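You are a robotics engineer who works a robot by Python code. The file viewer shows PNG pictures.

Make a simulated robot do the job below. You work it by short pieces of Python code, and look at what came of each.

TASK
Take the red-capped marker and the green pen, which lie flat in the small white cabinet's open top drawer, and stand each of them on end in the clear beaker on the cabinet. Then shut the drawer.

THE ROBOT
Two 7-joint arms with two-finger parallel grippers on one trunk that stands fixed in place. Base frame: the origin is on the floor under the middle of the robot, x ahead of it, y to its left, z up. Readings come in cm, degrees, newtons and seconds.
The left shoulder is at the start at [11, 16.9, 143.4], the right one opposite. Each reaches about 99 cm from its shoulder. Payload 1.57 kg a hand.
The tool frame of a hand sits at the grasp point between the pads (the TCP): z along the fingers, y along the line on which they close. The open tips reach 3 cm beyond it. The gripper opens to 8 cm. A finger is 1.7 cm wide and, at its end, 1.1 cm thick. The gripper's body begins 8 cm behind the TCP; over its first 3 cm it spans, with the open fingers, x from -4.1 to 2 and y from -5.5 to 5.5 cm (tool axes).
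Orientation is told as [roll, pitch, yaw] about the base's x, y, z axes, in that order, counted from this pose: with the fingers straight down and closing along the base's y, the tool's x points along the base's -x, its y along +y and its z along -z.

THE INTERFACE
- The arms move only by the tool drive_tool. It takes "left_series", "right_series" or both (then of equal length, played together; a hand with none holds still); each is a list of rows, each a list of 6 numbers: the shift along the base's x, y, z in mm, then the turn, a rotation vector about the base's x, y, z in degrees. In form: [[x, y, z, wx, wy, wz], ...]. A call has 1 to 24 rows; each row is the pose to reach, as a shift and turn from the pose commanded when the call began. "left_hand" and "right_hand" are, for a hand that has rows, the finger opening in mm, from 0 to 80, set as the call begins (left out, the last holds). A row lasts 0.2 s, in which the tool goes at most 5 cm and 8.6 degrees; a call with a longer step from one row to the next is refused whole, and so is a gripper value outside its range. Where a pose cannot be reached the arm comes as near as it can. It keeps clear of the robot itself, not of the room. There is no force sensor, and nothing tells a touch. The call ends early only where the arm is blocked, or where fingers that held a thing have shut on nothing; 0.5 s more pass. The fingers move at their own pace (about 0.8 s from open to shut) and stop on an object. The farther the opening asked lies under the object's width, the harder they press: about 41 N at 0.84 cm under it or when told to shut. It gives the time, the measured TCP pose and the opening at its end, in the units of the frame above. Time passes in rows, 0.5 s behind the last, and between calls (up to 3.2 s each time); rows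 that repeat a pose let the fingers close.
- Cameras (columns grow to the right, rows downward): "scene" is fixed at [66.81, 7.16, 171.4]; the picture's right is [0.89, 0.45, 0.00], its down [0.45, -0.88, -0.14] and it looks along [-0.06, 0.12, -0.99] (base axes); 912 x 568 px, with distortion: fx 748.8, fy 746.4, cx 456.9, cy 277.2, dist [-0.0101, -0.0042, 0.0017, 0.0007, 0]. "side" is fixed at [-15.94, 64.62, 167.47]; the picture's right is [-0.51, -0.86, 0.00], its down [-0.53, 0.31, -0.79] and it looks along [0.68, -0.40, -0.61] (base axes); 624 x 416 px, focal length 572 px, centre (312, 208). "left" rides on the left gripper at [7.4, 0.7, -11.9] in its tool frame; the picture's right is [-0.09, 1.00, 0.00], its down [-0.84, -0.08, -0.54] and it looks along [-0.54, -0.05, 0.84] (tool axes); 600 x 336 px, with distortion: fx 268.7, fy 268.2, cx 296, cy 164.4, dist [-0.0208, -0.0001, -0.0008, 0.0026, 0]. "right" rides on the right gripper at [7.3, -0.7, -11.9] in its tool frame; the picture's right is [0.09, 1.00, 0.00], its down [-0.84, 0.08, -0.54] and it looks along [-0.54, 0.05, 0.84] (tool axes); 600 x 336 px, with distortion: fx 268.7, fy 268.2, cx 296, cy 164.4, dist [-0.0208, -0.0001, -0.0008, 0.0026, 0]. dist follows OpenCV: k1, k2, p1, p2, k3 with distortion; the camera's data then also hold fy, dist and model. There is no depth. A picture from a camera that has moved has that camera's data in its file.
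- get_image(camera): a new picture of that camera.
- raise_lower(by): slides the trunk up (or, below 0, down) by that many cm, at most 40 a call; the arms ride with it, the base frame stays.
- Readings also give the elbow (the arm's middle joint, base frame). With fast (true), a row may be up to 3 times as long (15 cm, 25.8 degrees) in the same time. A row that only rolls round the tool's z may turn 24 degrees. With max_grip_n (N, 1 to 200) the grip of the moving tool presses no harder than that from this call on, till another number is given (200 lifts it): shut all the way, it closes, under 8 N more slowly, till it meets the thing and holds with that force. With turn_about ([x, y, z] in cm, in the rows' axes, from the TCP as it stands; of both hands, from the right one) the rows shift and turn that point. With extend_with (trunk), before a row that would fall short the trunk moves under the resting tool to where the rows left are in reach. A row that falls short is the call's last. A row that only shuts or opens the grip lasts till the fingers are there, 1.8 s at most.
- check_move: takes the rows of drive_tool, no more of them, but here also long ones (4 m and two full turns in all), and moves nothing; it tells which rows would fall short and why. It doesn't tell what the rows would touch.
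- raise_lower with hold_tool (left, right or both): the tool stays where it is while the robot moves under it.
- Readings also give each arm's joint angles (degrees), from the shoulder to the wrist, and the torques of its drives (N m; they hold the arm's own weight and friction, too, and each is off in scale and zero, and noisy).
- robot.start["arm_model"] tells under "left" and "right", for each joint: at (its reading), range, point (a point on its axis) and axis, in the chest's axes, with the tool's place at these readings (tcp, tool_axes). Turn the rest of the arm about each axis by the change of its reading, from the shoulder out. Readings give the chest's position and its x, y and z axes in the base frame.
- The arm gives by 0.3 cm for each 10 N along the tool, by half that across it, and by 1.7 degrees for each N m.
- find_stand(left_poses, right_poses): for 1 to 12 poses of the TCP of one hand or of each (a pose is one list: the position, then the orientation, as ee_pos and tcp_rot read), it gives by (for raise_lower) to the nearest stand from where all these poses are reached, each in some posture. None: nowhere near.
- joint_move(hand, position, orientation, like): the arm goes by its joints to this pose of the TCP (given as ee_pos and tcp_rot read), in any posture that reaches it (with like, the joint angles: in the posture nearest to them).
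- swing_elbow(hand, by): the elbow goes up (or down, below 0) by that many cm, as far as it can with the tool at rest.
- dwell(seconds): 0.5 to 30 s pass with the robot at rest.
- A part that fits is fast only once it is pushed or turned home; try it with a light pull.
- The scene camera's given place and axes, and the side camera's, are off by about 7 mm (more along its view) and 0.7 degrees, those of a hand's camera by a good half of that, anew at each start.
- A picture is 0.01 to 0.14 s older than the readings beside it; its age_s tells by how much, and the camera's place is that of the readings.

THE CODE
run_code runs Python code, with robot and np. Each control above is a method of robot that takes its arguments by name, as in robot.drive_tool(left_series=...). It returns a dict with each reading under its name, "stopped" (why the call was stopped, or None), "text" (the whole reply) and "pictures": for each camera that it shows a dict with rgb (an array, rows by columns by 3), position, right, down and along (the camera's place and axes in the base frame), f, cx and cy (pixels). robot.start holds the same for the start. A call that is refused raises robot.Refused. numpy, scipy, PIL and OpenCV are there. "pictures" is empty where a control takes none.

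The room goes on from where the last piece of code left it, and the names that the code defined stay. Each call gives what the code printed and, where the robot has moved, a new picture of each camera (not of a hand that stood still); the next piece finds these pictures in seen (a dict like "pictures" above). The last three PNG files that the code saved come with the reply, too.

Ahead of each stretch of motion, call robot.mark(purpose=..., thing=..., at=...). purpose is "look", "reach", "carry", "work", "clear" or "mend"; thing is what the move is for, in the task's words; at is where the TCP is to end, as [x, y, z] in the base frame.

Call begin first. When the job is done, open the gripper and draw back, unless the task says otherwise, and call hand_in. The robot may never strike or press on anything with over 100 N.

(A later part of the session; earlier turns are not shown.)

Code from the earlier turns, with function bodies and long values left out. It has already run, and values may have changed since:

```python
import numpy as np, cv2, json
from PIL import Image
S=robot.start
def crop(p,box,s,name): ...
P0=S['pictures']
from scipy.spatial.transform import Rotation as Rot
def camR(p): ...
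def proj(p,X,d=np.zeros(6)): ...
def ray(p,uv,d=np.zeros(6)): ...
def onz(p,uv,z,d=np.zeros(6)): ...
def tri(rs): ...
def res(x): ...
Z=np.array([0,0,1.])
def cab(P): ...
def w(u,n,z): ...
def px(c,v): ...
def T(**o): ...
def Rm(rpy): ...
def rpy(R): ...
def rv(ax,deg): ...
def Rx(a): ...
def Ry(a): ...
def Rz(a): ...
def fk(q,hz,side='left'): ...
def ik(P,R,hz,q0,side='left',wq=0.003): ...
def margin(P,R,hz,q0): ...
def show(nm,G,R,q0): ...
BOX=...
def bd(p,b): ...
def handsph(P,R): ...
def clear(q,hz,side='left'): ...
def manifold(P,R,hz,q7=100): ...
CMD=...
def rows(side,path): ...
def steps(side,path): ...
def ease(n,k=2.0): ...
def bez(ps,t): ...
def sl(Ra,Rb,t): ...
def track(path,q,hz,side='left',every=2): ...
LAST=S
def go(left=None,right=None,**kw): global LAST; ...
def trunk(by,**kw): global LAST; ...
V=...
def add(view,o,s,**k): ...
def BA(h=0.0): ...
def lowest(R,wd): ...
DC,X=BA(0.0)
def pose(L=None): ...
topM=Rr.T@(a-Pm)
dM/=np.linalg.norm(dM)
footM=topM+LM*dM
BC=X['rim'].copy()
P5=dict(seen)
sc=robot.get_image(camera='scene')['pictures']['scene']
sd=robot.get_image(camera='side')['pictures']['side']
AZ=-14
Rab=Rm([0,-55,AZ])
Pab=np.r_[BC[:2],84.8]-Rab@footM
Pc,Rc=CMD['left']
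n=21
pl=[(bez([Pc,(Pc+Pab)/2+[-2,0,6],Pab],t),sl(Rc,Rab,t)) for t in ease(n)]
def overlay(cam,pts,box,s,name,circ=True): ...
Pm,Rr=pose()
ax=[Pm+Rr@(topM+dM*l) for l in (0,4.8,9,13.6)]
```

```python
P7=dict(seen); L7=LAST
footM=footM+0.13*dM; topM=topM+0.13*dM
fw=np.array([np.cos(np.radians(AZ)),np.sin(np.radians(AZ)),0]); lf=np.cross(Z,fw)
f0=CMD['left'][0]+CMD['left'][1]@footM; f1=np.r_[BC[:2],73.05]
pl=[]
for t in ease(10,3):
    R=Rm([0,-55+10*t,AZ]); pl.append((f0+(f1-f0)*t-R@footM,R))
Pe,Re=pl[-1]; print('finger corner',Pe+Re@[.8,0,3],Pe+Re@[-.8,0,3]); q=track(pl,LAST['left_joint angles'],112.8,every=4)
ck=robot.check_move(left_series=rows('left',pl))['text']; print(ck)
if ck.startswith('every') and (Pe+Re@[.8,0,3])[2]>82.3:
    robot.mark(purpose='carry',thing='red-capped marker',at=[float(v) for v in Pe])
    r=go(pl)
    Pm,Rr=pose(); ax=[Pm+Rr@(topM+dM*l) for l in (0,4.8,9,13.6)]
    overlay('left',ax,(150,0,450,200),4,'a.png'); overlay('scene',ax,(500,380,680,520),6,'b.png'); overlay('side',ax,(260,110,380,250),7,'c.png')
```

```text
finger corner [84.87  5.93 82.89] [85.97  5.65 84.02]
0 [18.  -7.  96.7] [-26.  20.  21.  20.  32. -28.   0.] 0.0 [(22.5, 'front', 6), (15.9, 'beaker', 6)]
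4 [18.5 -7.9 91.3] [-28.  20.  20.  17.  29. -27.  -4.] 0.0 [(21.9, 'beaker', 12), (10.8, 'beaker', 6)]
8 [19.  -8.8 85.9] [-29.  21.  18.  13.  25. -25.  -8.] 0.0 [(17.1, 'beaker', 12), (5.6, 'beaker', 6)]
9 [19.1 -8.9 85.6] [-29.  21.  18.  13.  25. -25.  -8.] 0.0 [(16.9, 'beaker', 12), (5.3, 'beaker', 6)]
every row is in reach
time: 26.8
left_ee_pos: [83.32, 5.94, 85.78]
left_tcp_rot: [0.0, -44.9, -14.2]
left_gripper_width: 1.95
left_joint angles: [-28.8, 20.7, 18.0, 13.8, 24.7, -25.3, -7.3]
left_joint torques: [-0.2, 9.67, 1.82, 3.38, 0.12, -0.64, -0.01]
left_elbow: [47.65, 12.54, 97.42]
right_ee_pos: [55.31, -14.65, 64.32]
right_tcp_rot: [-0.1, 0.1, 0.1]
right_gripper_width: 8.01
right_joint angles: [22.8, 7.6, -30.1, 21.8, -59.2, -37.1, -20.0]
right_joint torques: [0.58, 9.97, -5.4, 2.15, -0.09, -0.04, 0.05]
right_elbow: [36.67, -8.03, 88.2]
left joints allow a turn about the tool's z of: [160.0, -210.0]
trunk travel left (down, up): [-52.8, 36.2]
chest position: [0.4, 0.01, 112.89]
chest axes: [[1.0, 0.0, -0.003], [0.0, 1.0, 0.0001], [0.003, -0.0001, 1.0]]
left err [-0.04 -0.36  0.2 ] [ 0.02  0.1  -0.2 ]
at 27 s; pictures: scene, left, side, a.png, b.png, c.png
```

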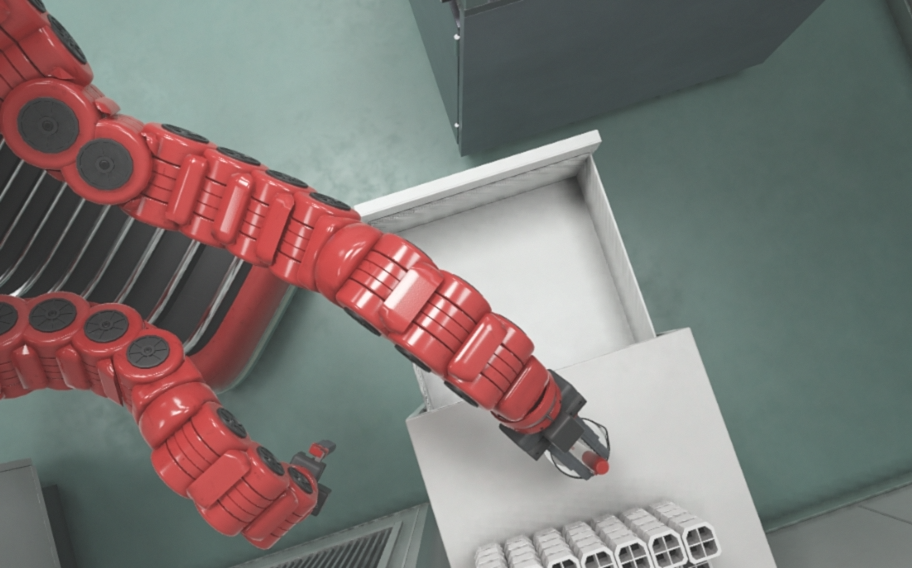

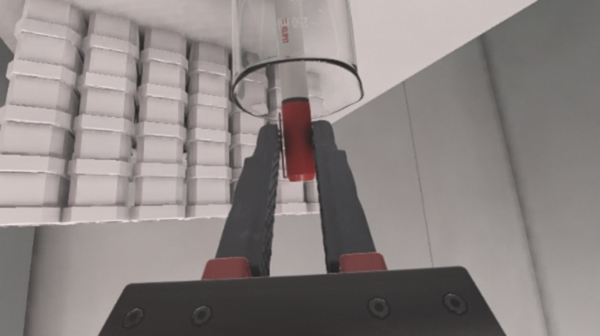

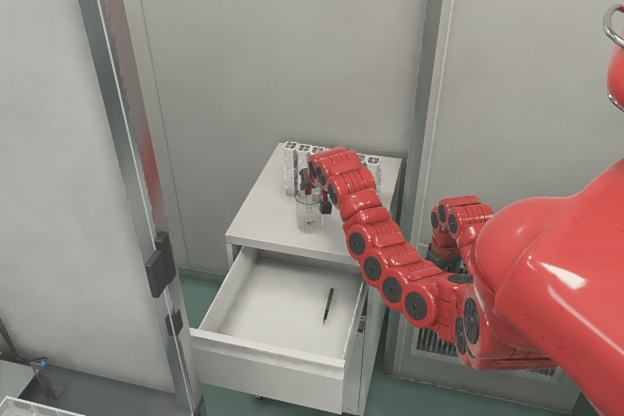

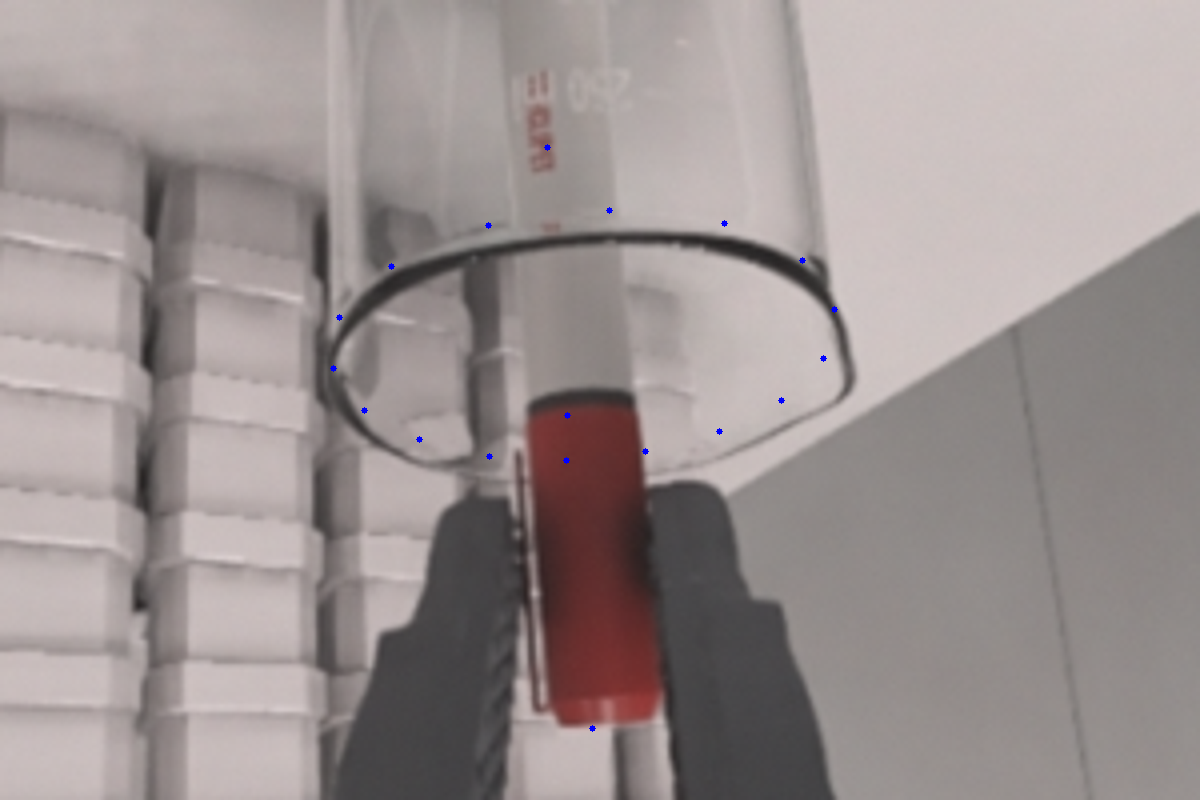

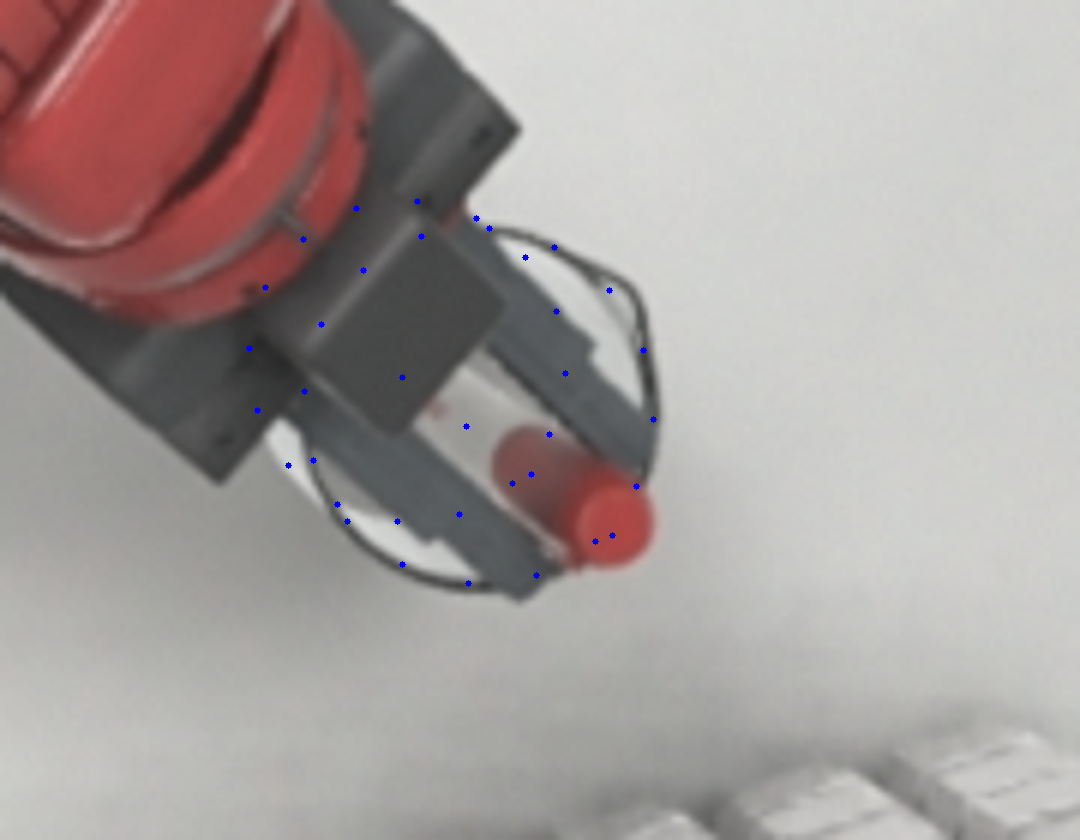

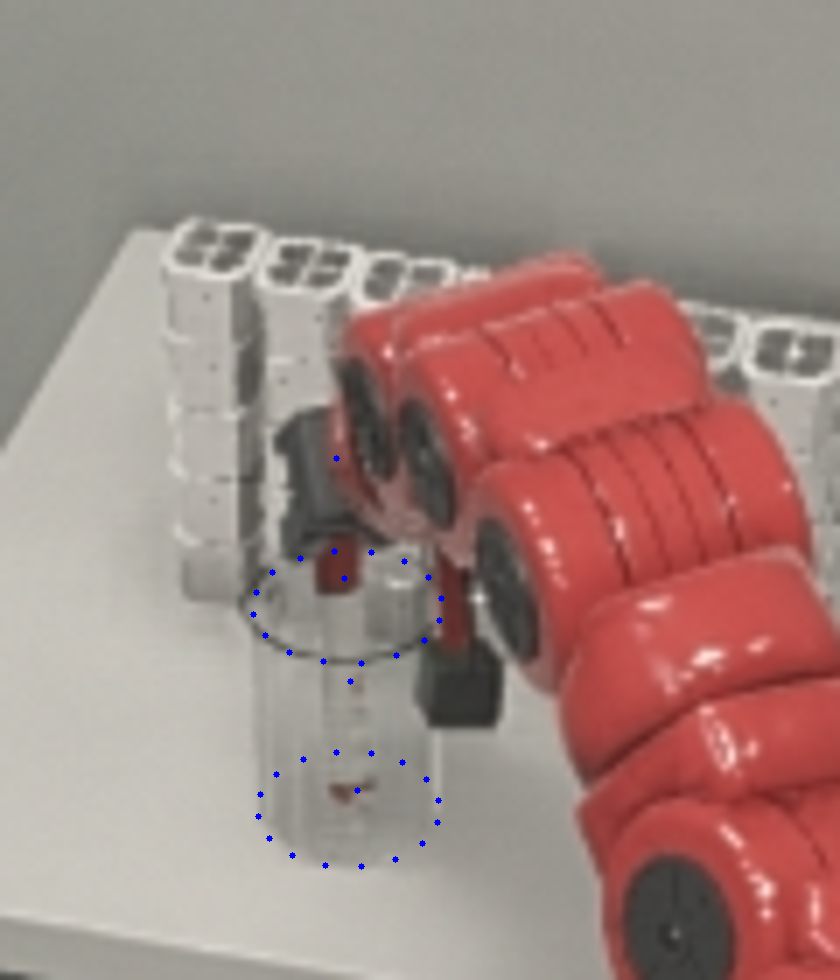

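```python
P8=dict(seen); L8=LAST
Pc,Rc=CMD['left']; Pb=Pc-5.5*fw+[0,0,1.8]
pl=[(Pc,Rc)]+[(Pc+(Pb-Pc)*t,Rc) for t in ease(4,1.5)]
robot.mark(purpose='clear',thing='red-capped marker',at=[float(v) for v in Pb])
r=go(pl,left_hand=32)
overlay('left',[],(150,0,450,200),4,'a.png'); overlay('scene',[],(500,380,680,520),6,'b.png'); overlay('side',[],(260,110,380,250),7,'c.png')
```

```text
time: 28.6
left_ee_pos: [77.92, 7.16, 87.42]
left_tcp_rot: [0.1, -44.9, -14.2]
left_gripper_width: 3.23
left_joint angles: [-23.4, 16.6, 19.4, 21.2, 32.1, -30.2, 3.2]
left_joint torques: [0.61, 14.71, 2.48, 3.31, 0.0, 0.65, -0.02]
left_elbow: [44.77, 16.69, 94.84]
right_ee_pos: [55.32, -14.65, 64.31]
right_tcp_rot: [-0.1, 0.2, 0.1]
right_gripper_width: 8.01
right_joint angles: [22.8, 7.7, -30.1, 21.7, -59.1, -37.1, -20.0]
right_joint torques: [-0.28, 9.12, -5.21, 2.14, -0.07, -0.11, 0.07]
right_elbow: [36.67, -8.03, 88.2]
left joints allow a turn about the tool's z of: [170.0, -170.0]
trunk travel left (down, up): [-52.8, 36.2]
chest position: [0.39, 0.02, 112.88]
chest axes: [[1.0, 0.0, -0.003], [0.0, 1.0, -0.0001], [0.003, 0.0001, 1.0]]
left err [-0.11 -0.47  0.04] [ 0.09  0.08 -0.13]
at 29 s; pictures: scene, left, side, a.png, b.png, c.png
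```

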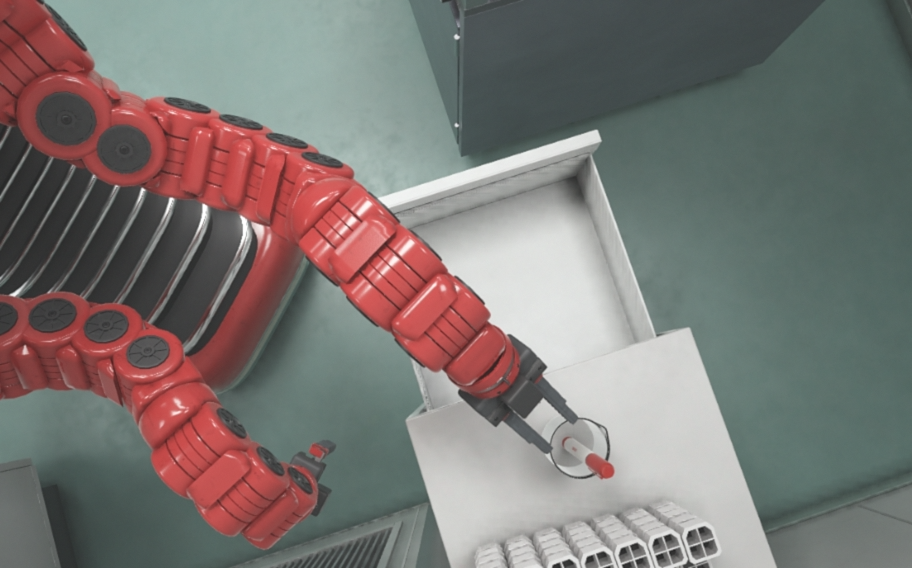

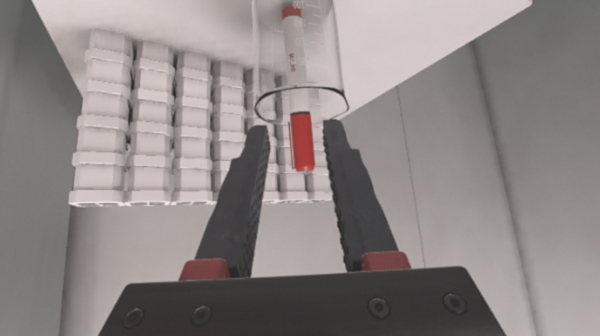

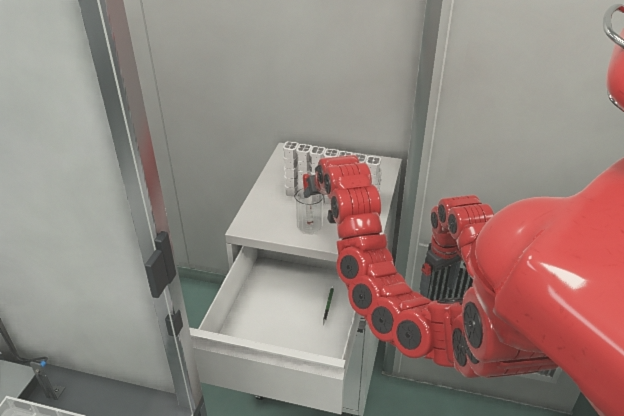

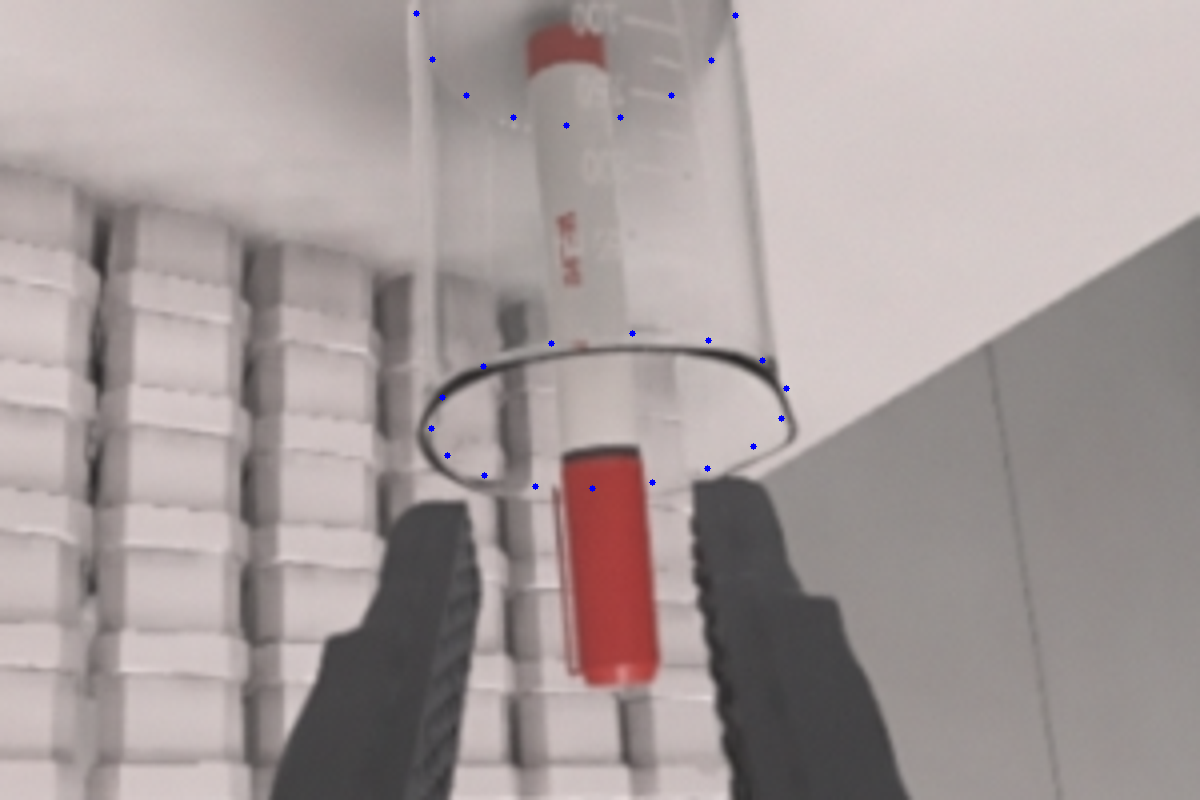

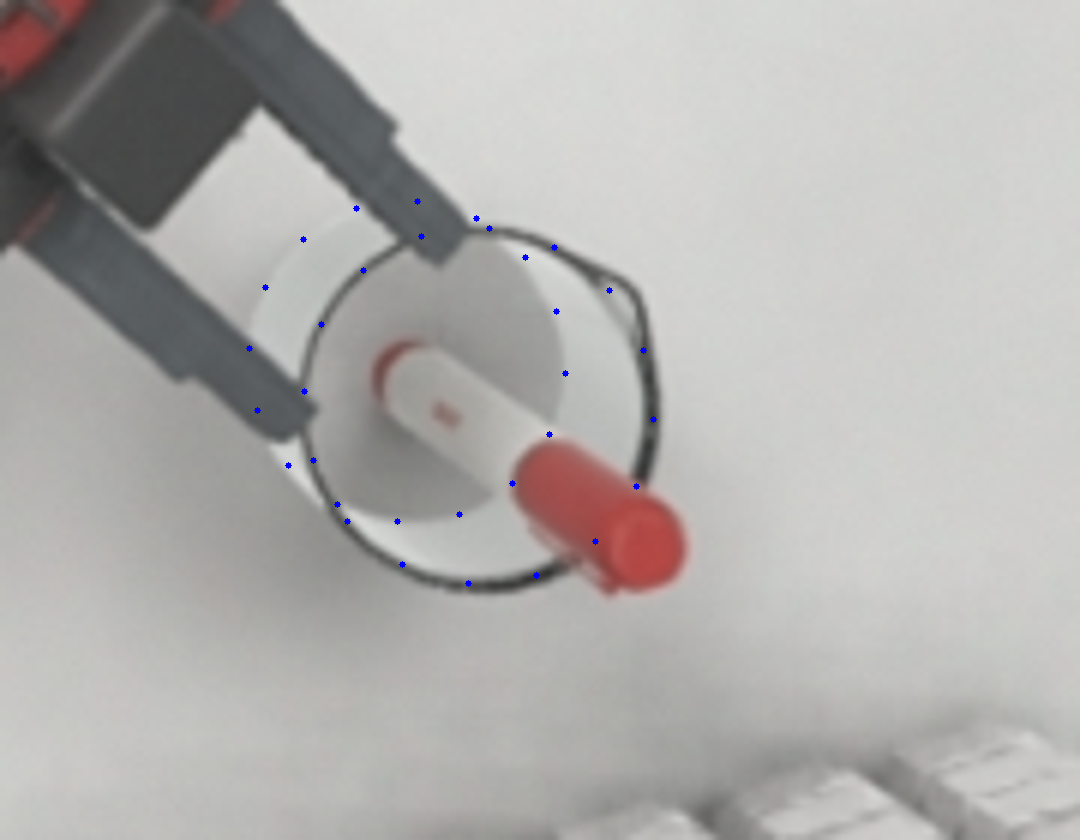

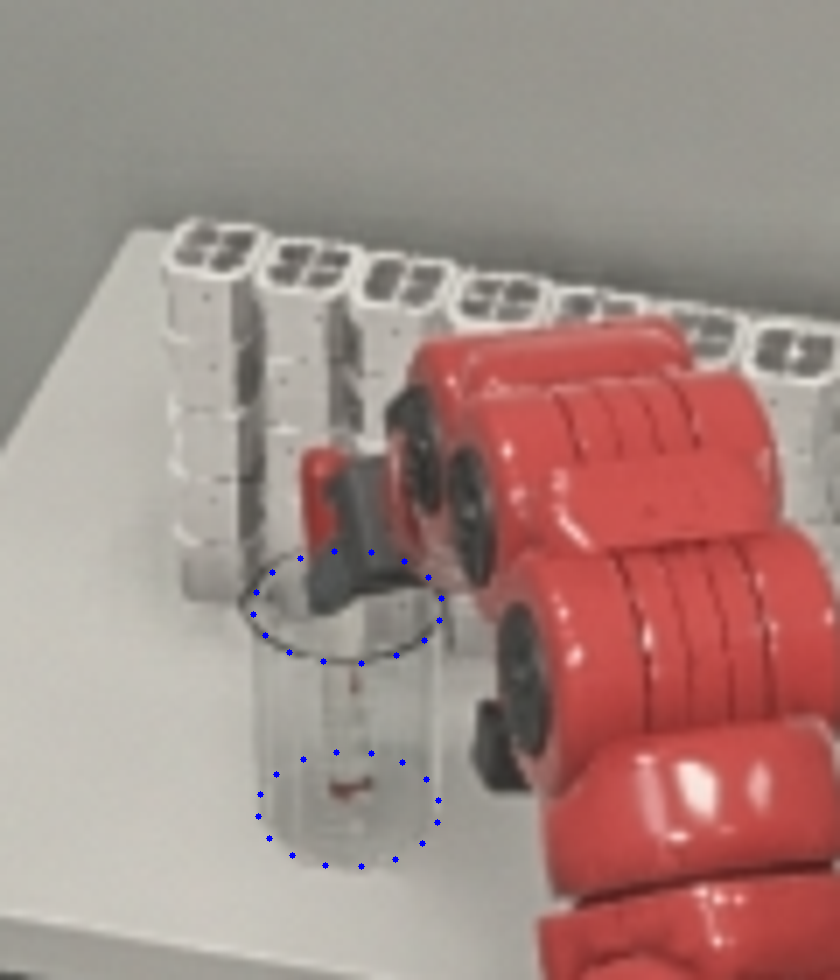

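```python
P9=dict(seen); L9=LAST
dp=X['pend']-X['ptip']; dp[2]=0; dp/=np.linalg.norm(dp); azp=np.degrees(np.arctan2(dp[1],dp[0]))
RgP=Rm([0,32,azp+180]); GP=X['ptip']+3.2*dp; PgP=GP-RgP@[-0.55,0,2.7]; PreP=PgP-4.0*RgP[:,2]
print(azp,PgP,cab(PgP),cab(PreP),PgP[2]+lowest(RgP,2.4))
Pc,Rc=CMD['left']; print(np.degrees(Rot.from_matrix(RgP@Rc.T).magnitude()))
n=21
pl=[(bez([Pc,w(13,6,86),w(11.5,13,76),PreP],t),sl(Rc,RgP,t)) for t in ease(n)]
print(steps('left',pl)); q=track(pl+[(PgP,RgP)],LAST['left_joint angles'],112.8,every=1)
print(robot.check_move(left_series=rows('left',pl+[(PgP-[0,0,.5],RgP)]))['text'])
```

```text
-42.0495186639521 [67.67 11.1  57.05] [11.36  5.61 57.05] [11.24  7.73 60.44] 54.08027761640375
158.13432723658076
(np.float64(2.3772251935215825), np.float64(8.322859328241105))
0 [16.1 -3.8 87.3] [-23.  17.  19.  21.  32. -30.   5.] 0.0 [(18.8, 'front', 7), (8.3, 'beaker', 6)]
1 [15.7 -2.6 87.1] [-21.  16.  19.  22.  32. -31.  12.] 0.0 [(18.3, 'front', 7), (8.7, 'beaker', 6)]
2 [15.3 -1.1 86.7] [-19.  15.  18.  24.  32. -33.  22.] 0.0 [(17.7, 'front', 7), (9.4, 'beaker', 6)]
3 [14.8  0.4 86.1] [-17.  15.  17.  25.  32. -34.  31.] 0.0 [(17.2, 'front', 7), (10.0, 'beaker', 6)]
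4 [14.4  1.8 85.4] [-14.  14.  16.  26.  31. -35.  39.] 0.0 [(16.6, 'front', 7), (10.6, 'beaker', 6)]
5 [14.   3.  84.6] [-12.  14.  15.  26.  30. -36.  47.] 0.0 [(16.1, 'front', 7), (11.3, 'beaker', 6)]
6 [13.7  4.2 83.6] [ -9.  13.  13.  27.  29. -37.  54.] 0.0 [(15.5, 'front', 7), (11.9, 'beaker', 6)]
7 [13.3  5.3 82.5] [ -7.  13.  11.  28.  27. -38.  61.] 0.0 [(14.9, 'front', 7), (12.5, 'beaker', 6)]
8 [13.   6.3 81.3] [ -5.  12.  10.  28.  26. -38.  68.] 0.0 [(14.4, 'front', 7), (13.0, 'beaker', 6)]
9 [12.8  7.2 79.9] [ -3.  12.   8.  28.  24. -38.  74.] 0.0 [(14.0, 'front', 7), (13.1, 'top', 6)]
10 [12.5  7.9 78.5] [ -1.  11.   6.  28.  22. -39.  80.] 0.0 [(13.5, 'front', 7), (12.5, 'top', 6)]
11 [12.3  8.5 76.9] [  1.  11.   4.  28.  21. -38.  86.] 0.0 [(13.2, 'front', 7), (11.9, 'top', 6)]
12 [12.1  9.  75.2] [  3.  10.   3.  28.  19. -38.  91.] 0.0 [(12.8, 'front', 8), (11.3, 'top', 6)]
13 [11.9  9.3 73.4] [  4.  10.   1.  27.  17. -38.  96.] 0.0 [(12.1, 'front', 8), (10.8, 'top', 6)]
14 [11.7  9.5 71.5] [  6.   9.  -0.  27.  16. -37. 102.] 0.0 [(11.4, 'front', 8), (10.3, 'top', 6)]
15 [11.6  9.5 69.5] [  8.   9.  -2.  26.  14. -36. 107.] 0.0 [(10.7, 'front', 8), (9.7, 'sideA', 6)]
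16 [11.5  9.3 67.4] [ 10.   9.  -4.  25.  13. -34. 112.] 0.0 [(10.1, 'front', 8), (8.3, 'sideA', 6)]
17 [11.4  9.  65.2] [ 12.   9.  -5.  23.  12. -33. 117.] 0.0 [(9.5, 'front', 8), (6.6, 'sideA', 2)]
18 [11.3  8.5 62.9] [ 14.   9.  -6.  22.  12. -31. 122.] 0.0 [(8.9, 'front', 8), (4.9, 'sideA', 2)]
19 [11.3  7.9 61.1] [ 16.   9.  -7.  20.  12. -29. 126.] 0.0 [(8.2, 'front', 9), (3.8, 'sideA', 2)]
20 [11.2  7.7 60.4] [ 17.   9.  -8.  19.  12. -29. 127.] 0.0 [(7.9, 'front', 9), (3.4, 'sideA', 2)]
21 [11.4  5.6 57. ] [ 16.  11.  -8.  15.  12. -25. 126.] 0.0 [(6.5, 'front', 9), (2.3, 'sideA', 2)]
every row is in reach
at 29 s; pictures: scene, side
```

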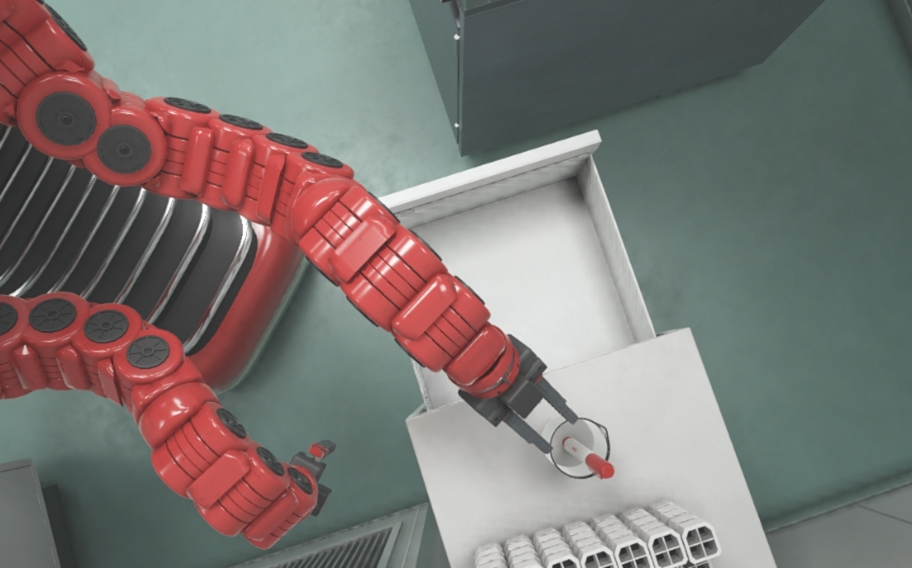

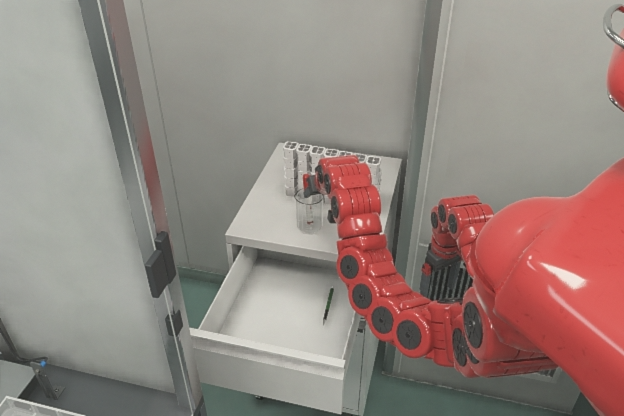

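```python
pl=[(bez([Pc,w(16,4,85),w(14,12,75),PreP],t),sl(Rc,RgP,t)) for t in ease(n)]
mn=min(bd(c,b)-r_ for p,R in pl for c,r_ in handsph(p,R)+[(p+3*R[:,2],2.3)] for b in BOX.values()); print(mn)
ck=robot.check_move(left_series=rows('left',pl))['text']; print(ck)
if ck.startswith('every') and mn>2.5:
    robot.mark(purpose='reach',thing='green pen',at=[float(v) for v in PreP])
    r=go(pl,left_hand=24)
    ax=[X[k] for k in ('ptip','pb','pbg','pend')]
    overlay('left',ax,(200,0,400,200),6,'a.png',False); overlay('scene',ax,(420,290,530,410),8,'b.png',False)
```

```text
0.7702842547693765
every row is in reach
at 29 s; pictures: scene, side
```

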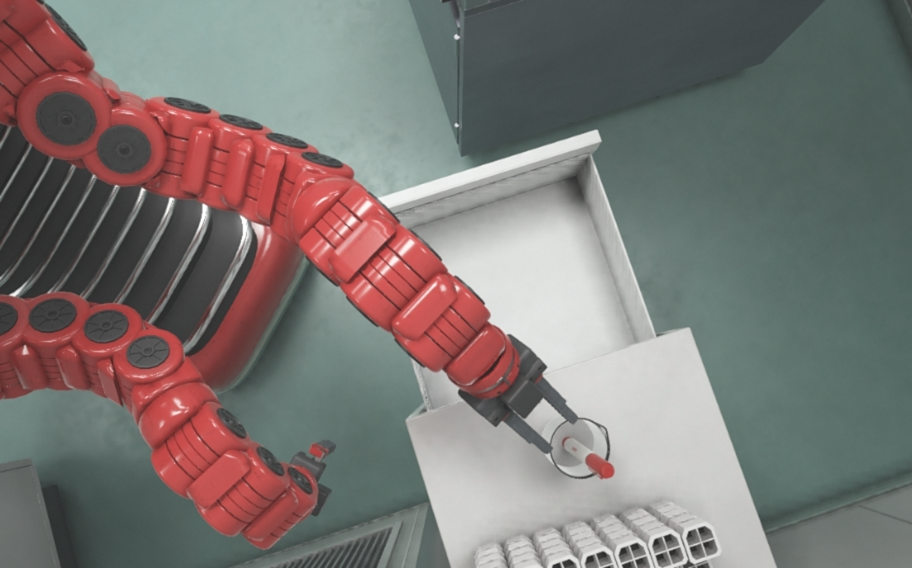

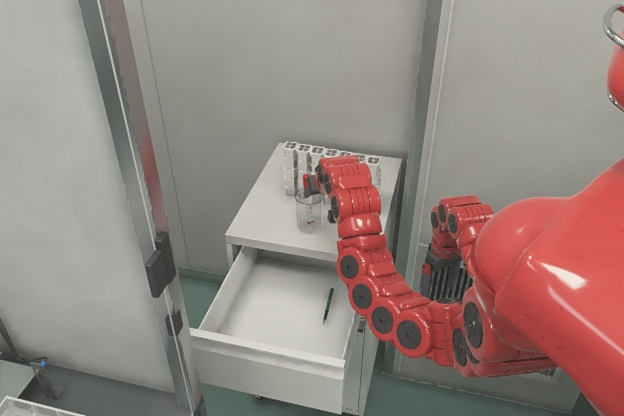

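```python
def gaps(pl): return [min((round(float(bd(c,b)-r_),1),k) for c,r_ in handsph(p,R)+[(p+3*R[:,2],2.3)] for k,b in BOX.items()) for p,R in pl]
g=gaps(pl); print(g)
if g[0][0]<=g[1][0]<=g[2][0]<=g[3][0] and min(g[4:])[0]>2.5:
    robot.mark(purpose='reach',thing='green pen',at=[float(v) for v in PreP])
    r=go(pl,left_hand=24)
    ax=[X[k] for k in ('ptip','pb','pbg','pend')]
    overlay('left',ax,(200,0,400,200),6,'a.png',False); overlay('scene',ax,(420,290,530,410),8,'b.png',False)
```

```text
[(1.0, 'beaker'), (0.8, 'beaker'), (0.9, 'beaker'), (1.5, 'beaker'), (2.5, 'beaker'), (3.6, 'beaker'), (4.8, 'beaker'), (5.2, 'top'), (4.5, 'top'), (4.0, 'top'), (3.8, 'top'), (4.0, 'top'), (4.4, 'top'), (4.8, 'top'), (5.1, 'top'), (5.5, 'top'), (6.2, 'top'), (6.8, 'sideA'), (5.1, 'sideA'), (3.8, 'sideA'), (3.4, 'sideA')]
at 29 s; pictures: none, as the robot has not moved
```

```python
pl=[(bez([Pc,w(15,6,89),w(14,12,74),PreP],t),sl(Rc,RgP,t)) for t in ease(n)]
g=gaps(pl); print(g); ck=robot.check_move(left_series=rows('left',pl))['text']; print(ck)
if ck.startswith('every') and min(g)[0]>=1.0 and min(g[4:])[0]>2.5:
    robot.mark(purpose='reach',thing='green pen',at=[float(v) for v in PreP])
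    r=go(pl,left_hand=24)
    ax=[X[k] for k in ('ptip','pb','pbg','pend')]
    overlay('left',ax,(200,0,400,200),6,'a.png',False); overlay('scene',ax,(420,290,530,410),8,'b.png',False)
```

```text
[(1.2, 'beaker'), (1.4, 'beaker'), (1.9, 'beaker'), (2.7, 'beaker'), (3.6, 'beaker'), (4.6, 'beaker'), (5.7, 'beaker'), (6.8, 'beaker'), (6.1, 'top'), (5.4, 'top'), (5.0, 'top'), (4.8, 'top'), (4.9, 'top'), (5.2, 'top'), (5.4, 'top'), (5.7, 'top'), (6.4, 'top'), (6.7, 'sideA'), (5.0, 'sideA'), (3.8, 'sideA'), (3.4, 'sideA')]
every row is in reach
time: 33.2
left_ee_pos: [65.96, 12.07, 60.54]
left_tcp_rot: [0.0, 31.9, 138.1]
left_gripper_width: 2.41
left_joint angles: [-4.1, 8.9, 9.8, 19.4, 39.3, -26.8, 138.8]
left_joint torques: [-0.14, 12.52, 1.56, 3.28, 0.58, 0.33, 0.03]
left_elbow: [36.33, 22.56, 80.51]
right_ee_pos: [55.31, -14.64, 64.32]
right_tcp_rot: [-0.1, 0.1, 0.1]
right_gripper_width: 8.01
right_joint angles: [23.0, 7.6, -30.2, 21.7, -59.2, -37.1, -20.0]
right_joint torques: [-0.12, 9.72, -5.44, 2.05, -0.02, -0.06, 0.08]
right_elbow: [36.67, -8.03, 88.2]
left joints allow a turn about the tool's z of: [310.0, -50.0]
trunk travel left (down, up): [-52.8, 36.2]
chest position: [0.36, 0.05, 112.91]
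chest axes: [[1.0, 0.0, -0.0027], [0.0, 1.0, -0.0003], [0.0027, 0.0003, 1.0]]
left err [-0.14 -0.45  0.1 ] [0.07 0.07 0.15]
at 33 s; pictures: scene, left, side, a.png, b.png
```

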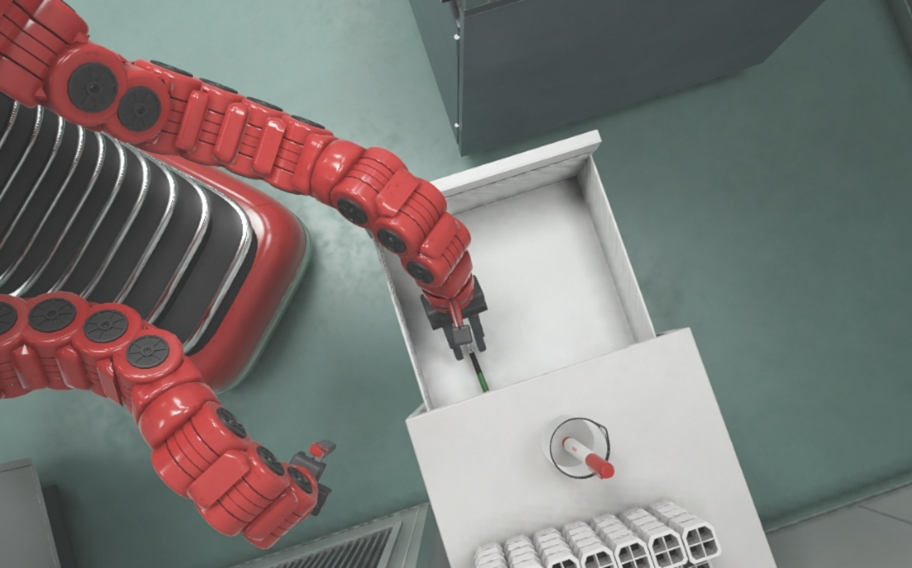

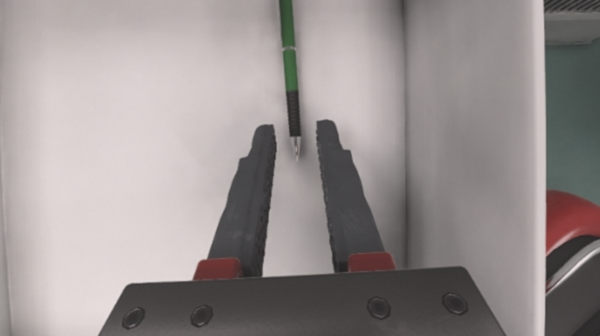

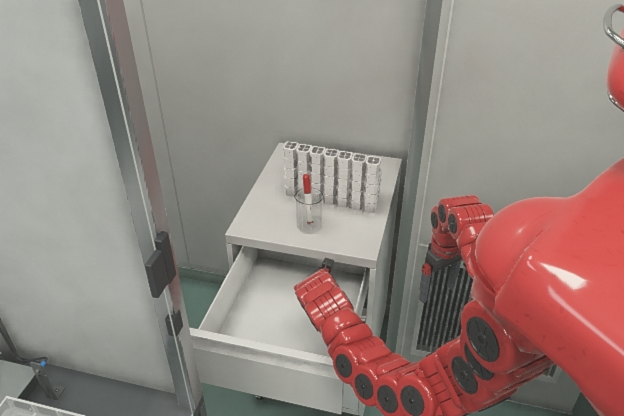

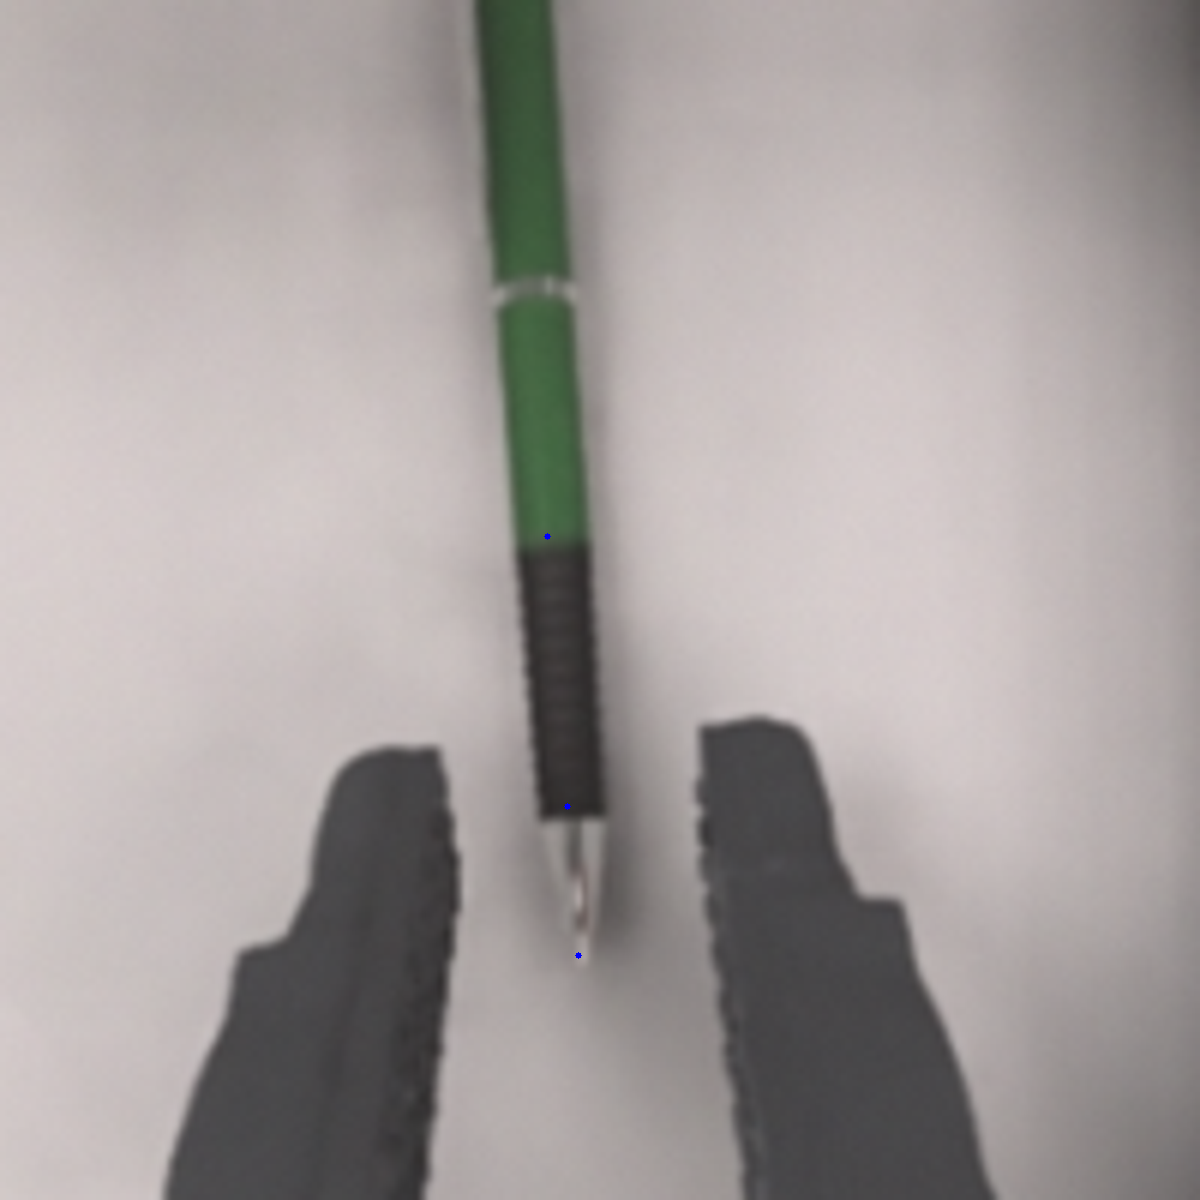

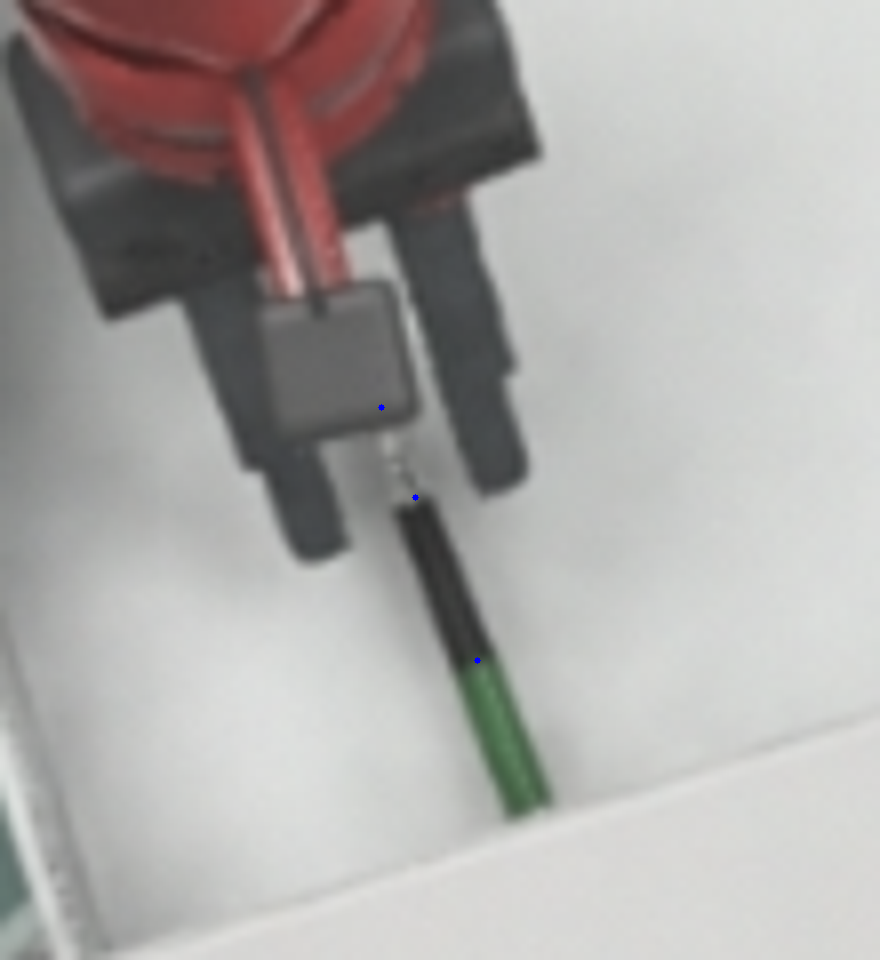

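```python
P10=dict(seen); L10=LAST
Rl0=Rm(S['left_tcp_rot']); CT=Rl0.T@(P0['left']['position']-np.array(S['left_ee_pos'])); CR=camR(P0['left'])@Rl0
def settled():
    p=robot.get_image(camera='left')['pictures']['left']; R=camR(p).T@CR; return p['position']-R@CT,R,p
Ps,Rs,p=settled(); print(Ps,rpy(Rs),Ps-CMD['left'][0]); CMD['left']=(Ps,CMD['left'][1])
V['l10']=('left',p); add('l10',(200,0),6,ptip=(584,967),pb=(573,820),pbg=(553,549)); DC,X=BA(0.0)
zp=max(X['pb'][2],54.45)
a=onz(p,(200+584/6,967/6),zp,DC['left']); b=onz(p,(200+514/6,0),zp,DC['left']); dp=(b-a)/np.linalg.norm(b-a); azp=np.degrees(np.arctan2(dp[1],dp[0]))
RgP=Rm([0,32,azp+180]); PgP=a+3.2*dp-RgP@[-0.55,0,2.7]; print(azp,PgP)
pl=[(bez([Ps,PgP-1.5*RgP[:,2],PgP],t),sl(CMD['left'][1],RgP,t)) for t in (0.2,0.55,0.85,1)]
robot.mark(purpose='reach',thing='green pen',at=[float(v) for v in PgP])
r=go(pl)
overlay('left',[X[k] for k in ('ptip','pb','pbg')],(200,0,400,220),6,'a.png',False); print(settled()[0])
```

```text
[65.74 12.5  60.51] [ -0.03  32.02 137.97] [-0.35 -0.02  0.07]
rms 0.7083350197790794 45.336199645982376 F [0.76 0.09 2.94]
[[-0.01 -0.56  0.37  0.61 -0.01  0.09]
 [ 0.23  0.03 -0.11  0.14 -0.07 -0.17]
 [-0.13  0.01 -0.06  0.19 -0.28 -0.1 ]
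 [ 0.05 -0.5  -0.66 -0.3  -0.09  0.  ]]
A [63.53 -0.86 72.54] [0.1  0.09 0.2 ]
B [91.29 26.72 72.54] [0.1  0.07 0.2 ]
C [43.46 21.63 69.25] [0.1  0.12 0.22]
Ci [44.71 20.37 69.46] [0.1  0.12 0.23]
D [68.82 46.92 69.25] [0.1  0.09 0.23]
Di [70.09 45.66 69.4 ] [0.1  0.1  0.26]
mcap [79.03 26.56 55.04] [0.09 0.07 0.23]
mmid [81.61 22.5  55.05] [0.1  0.07 0.23]
ptip [65.92 12.63 54.49] [0.08 0.08 0.21]
pbg [69.78  9.12 54.5 ] [0.08 0.08 0.21]
pb [67.28 11.38 54.49] [0.08 0.08 0.21]
pend [75.73  3.75 54.49] [0.14 0.14 0.23]
rim [83.32  6.3  81.92] [0.1  0.08 0.22]
backB [124.41  -6.56  72.19] [0.49 0.19 0.44]
flD [69.65 44.59 52.86] [0.14 0.21 0.47]
wallD [69.65 44.67 65.36] [0.12 0.18 0.36]
t1 [83.77 18.99 56.91] [0.39 0.3  0.78]
t2 [83.31 19.95 56.25] [0.3  0.21 0.65]
c1 [82.23 23.49 55.04] [0.18 0.08 0.46]
c2 [80.07 26.88 54.93] [0.11 0.08 0.36]
-42.26543542390625 [67.51 11.15 57.07]
time: 35.0
left_ee_pos: [67.88, 10.79, 57.01]
left_tcp_rot: [-0.1, 31.9, 138.1]
left_gripper_width: 2.41
left_joint angles: [-7.1, 10.6, 8.7, 15.2, 37.2, -23.5, 133.6]
left_joint torques: [0.02, 12.8, 1.2, 5.25, 0.69, 0.17, 0.0]
left_elbow: [38.13, 20.52, 80.27]
right_ee_pos: [55.31, -14.64, 64.32]
right_tcp_rot: [-0.1, 0.2, 0.1]
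right_gripper_width: 8.01
right_joint angles: [23.0, 7.6, -30.2, 21.7, -59.2, -37.1, -20.0]
right_joint torques: [-0.23, 9.92, -5.43, 1.93, -0.03, -0.14, 0.07]
right_elbow: [36.67, -8.03, 88.2]
left joints allow a turn about the tool's z of: [300.0, -40.0]
trunk travel left (down, up): [-52.8, 36.2]
chest position: [0.37, 0.04, 112.91]
chest axes: [[1.0, 0.0, -0.0027], [0.0, 1.0, -0.0002], [0.0027, 0.0002, 1.0]]
left err [ 0.37 -0.36 -0.06] [0.13 0.02 0.42]
[67.73 10.99 57.11]
at 35 s; pictures: scene, left, side, a.png
```

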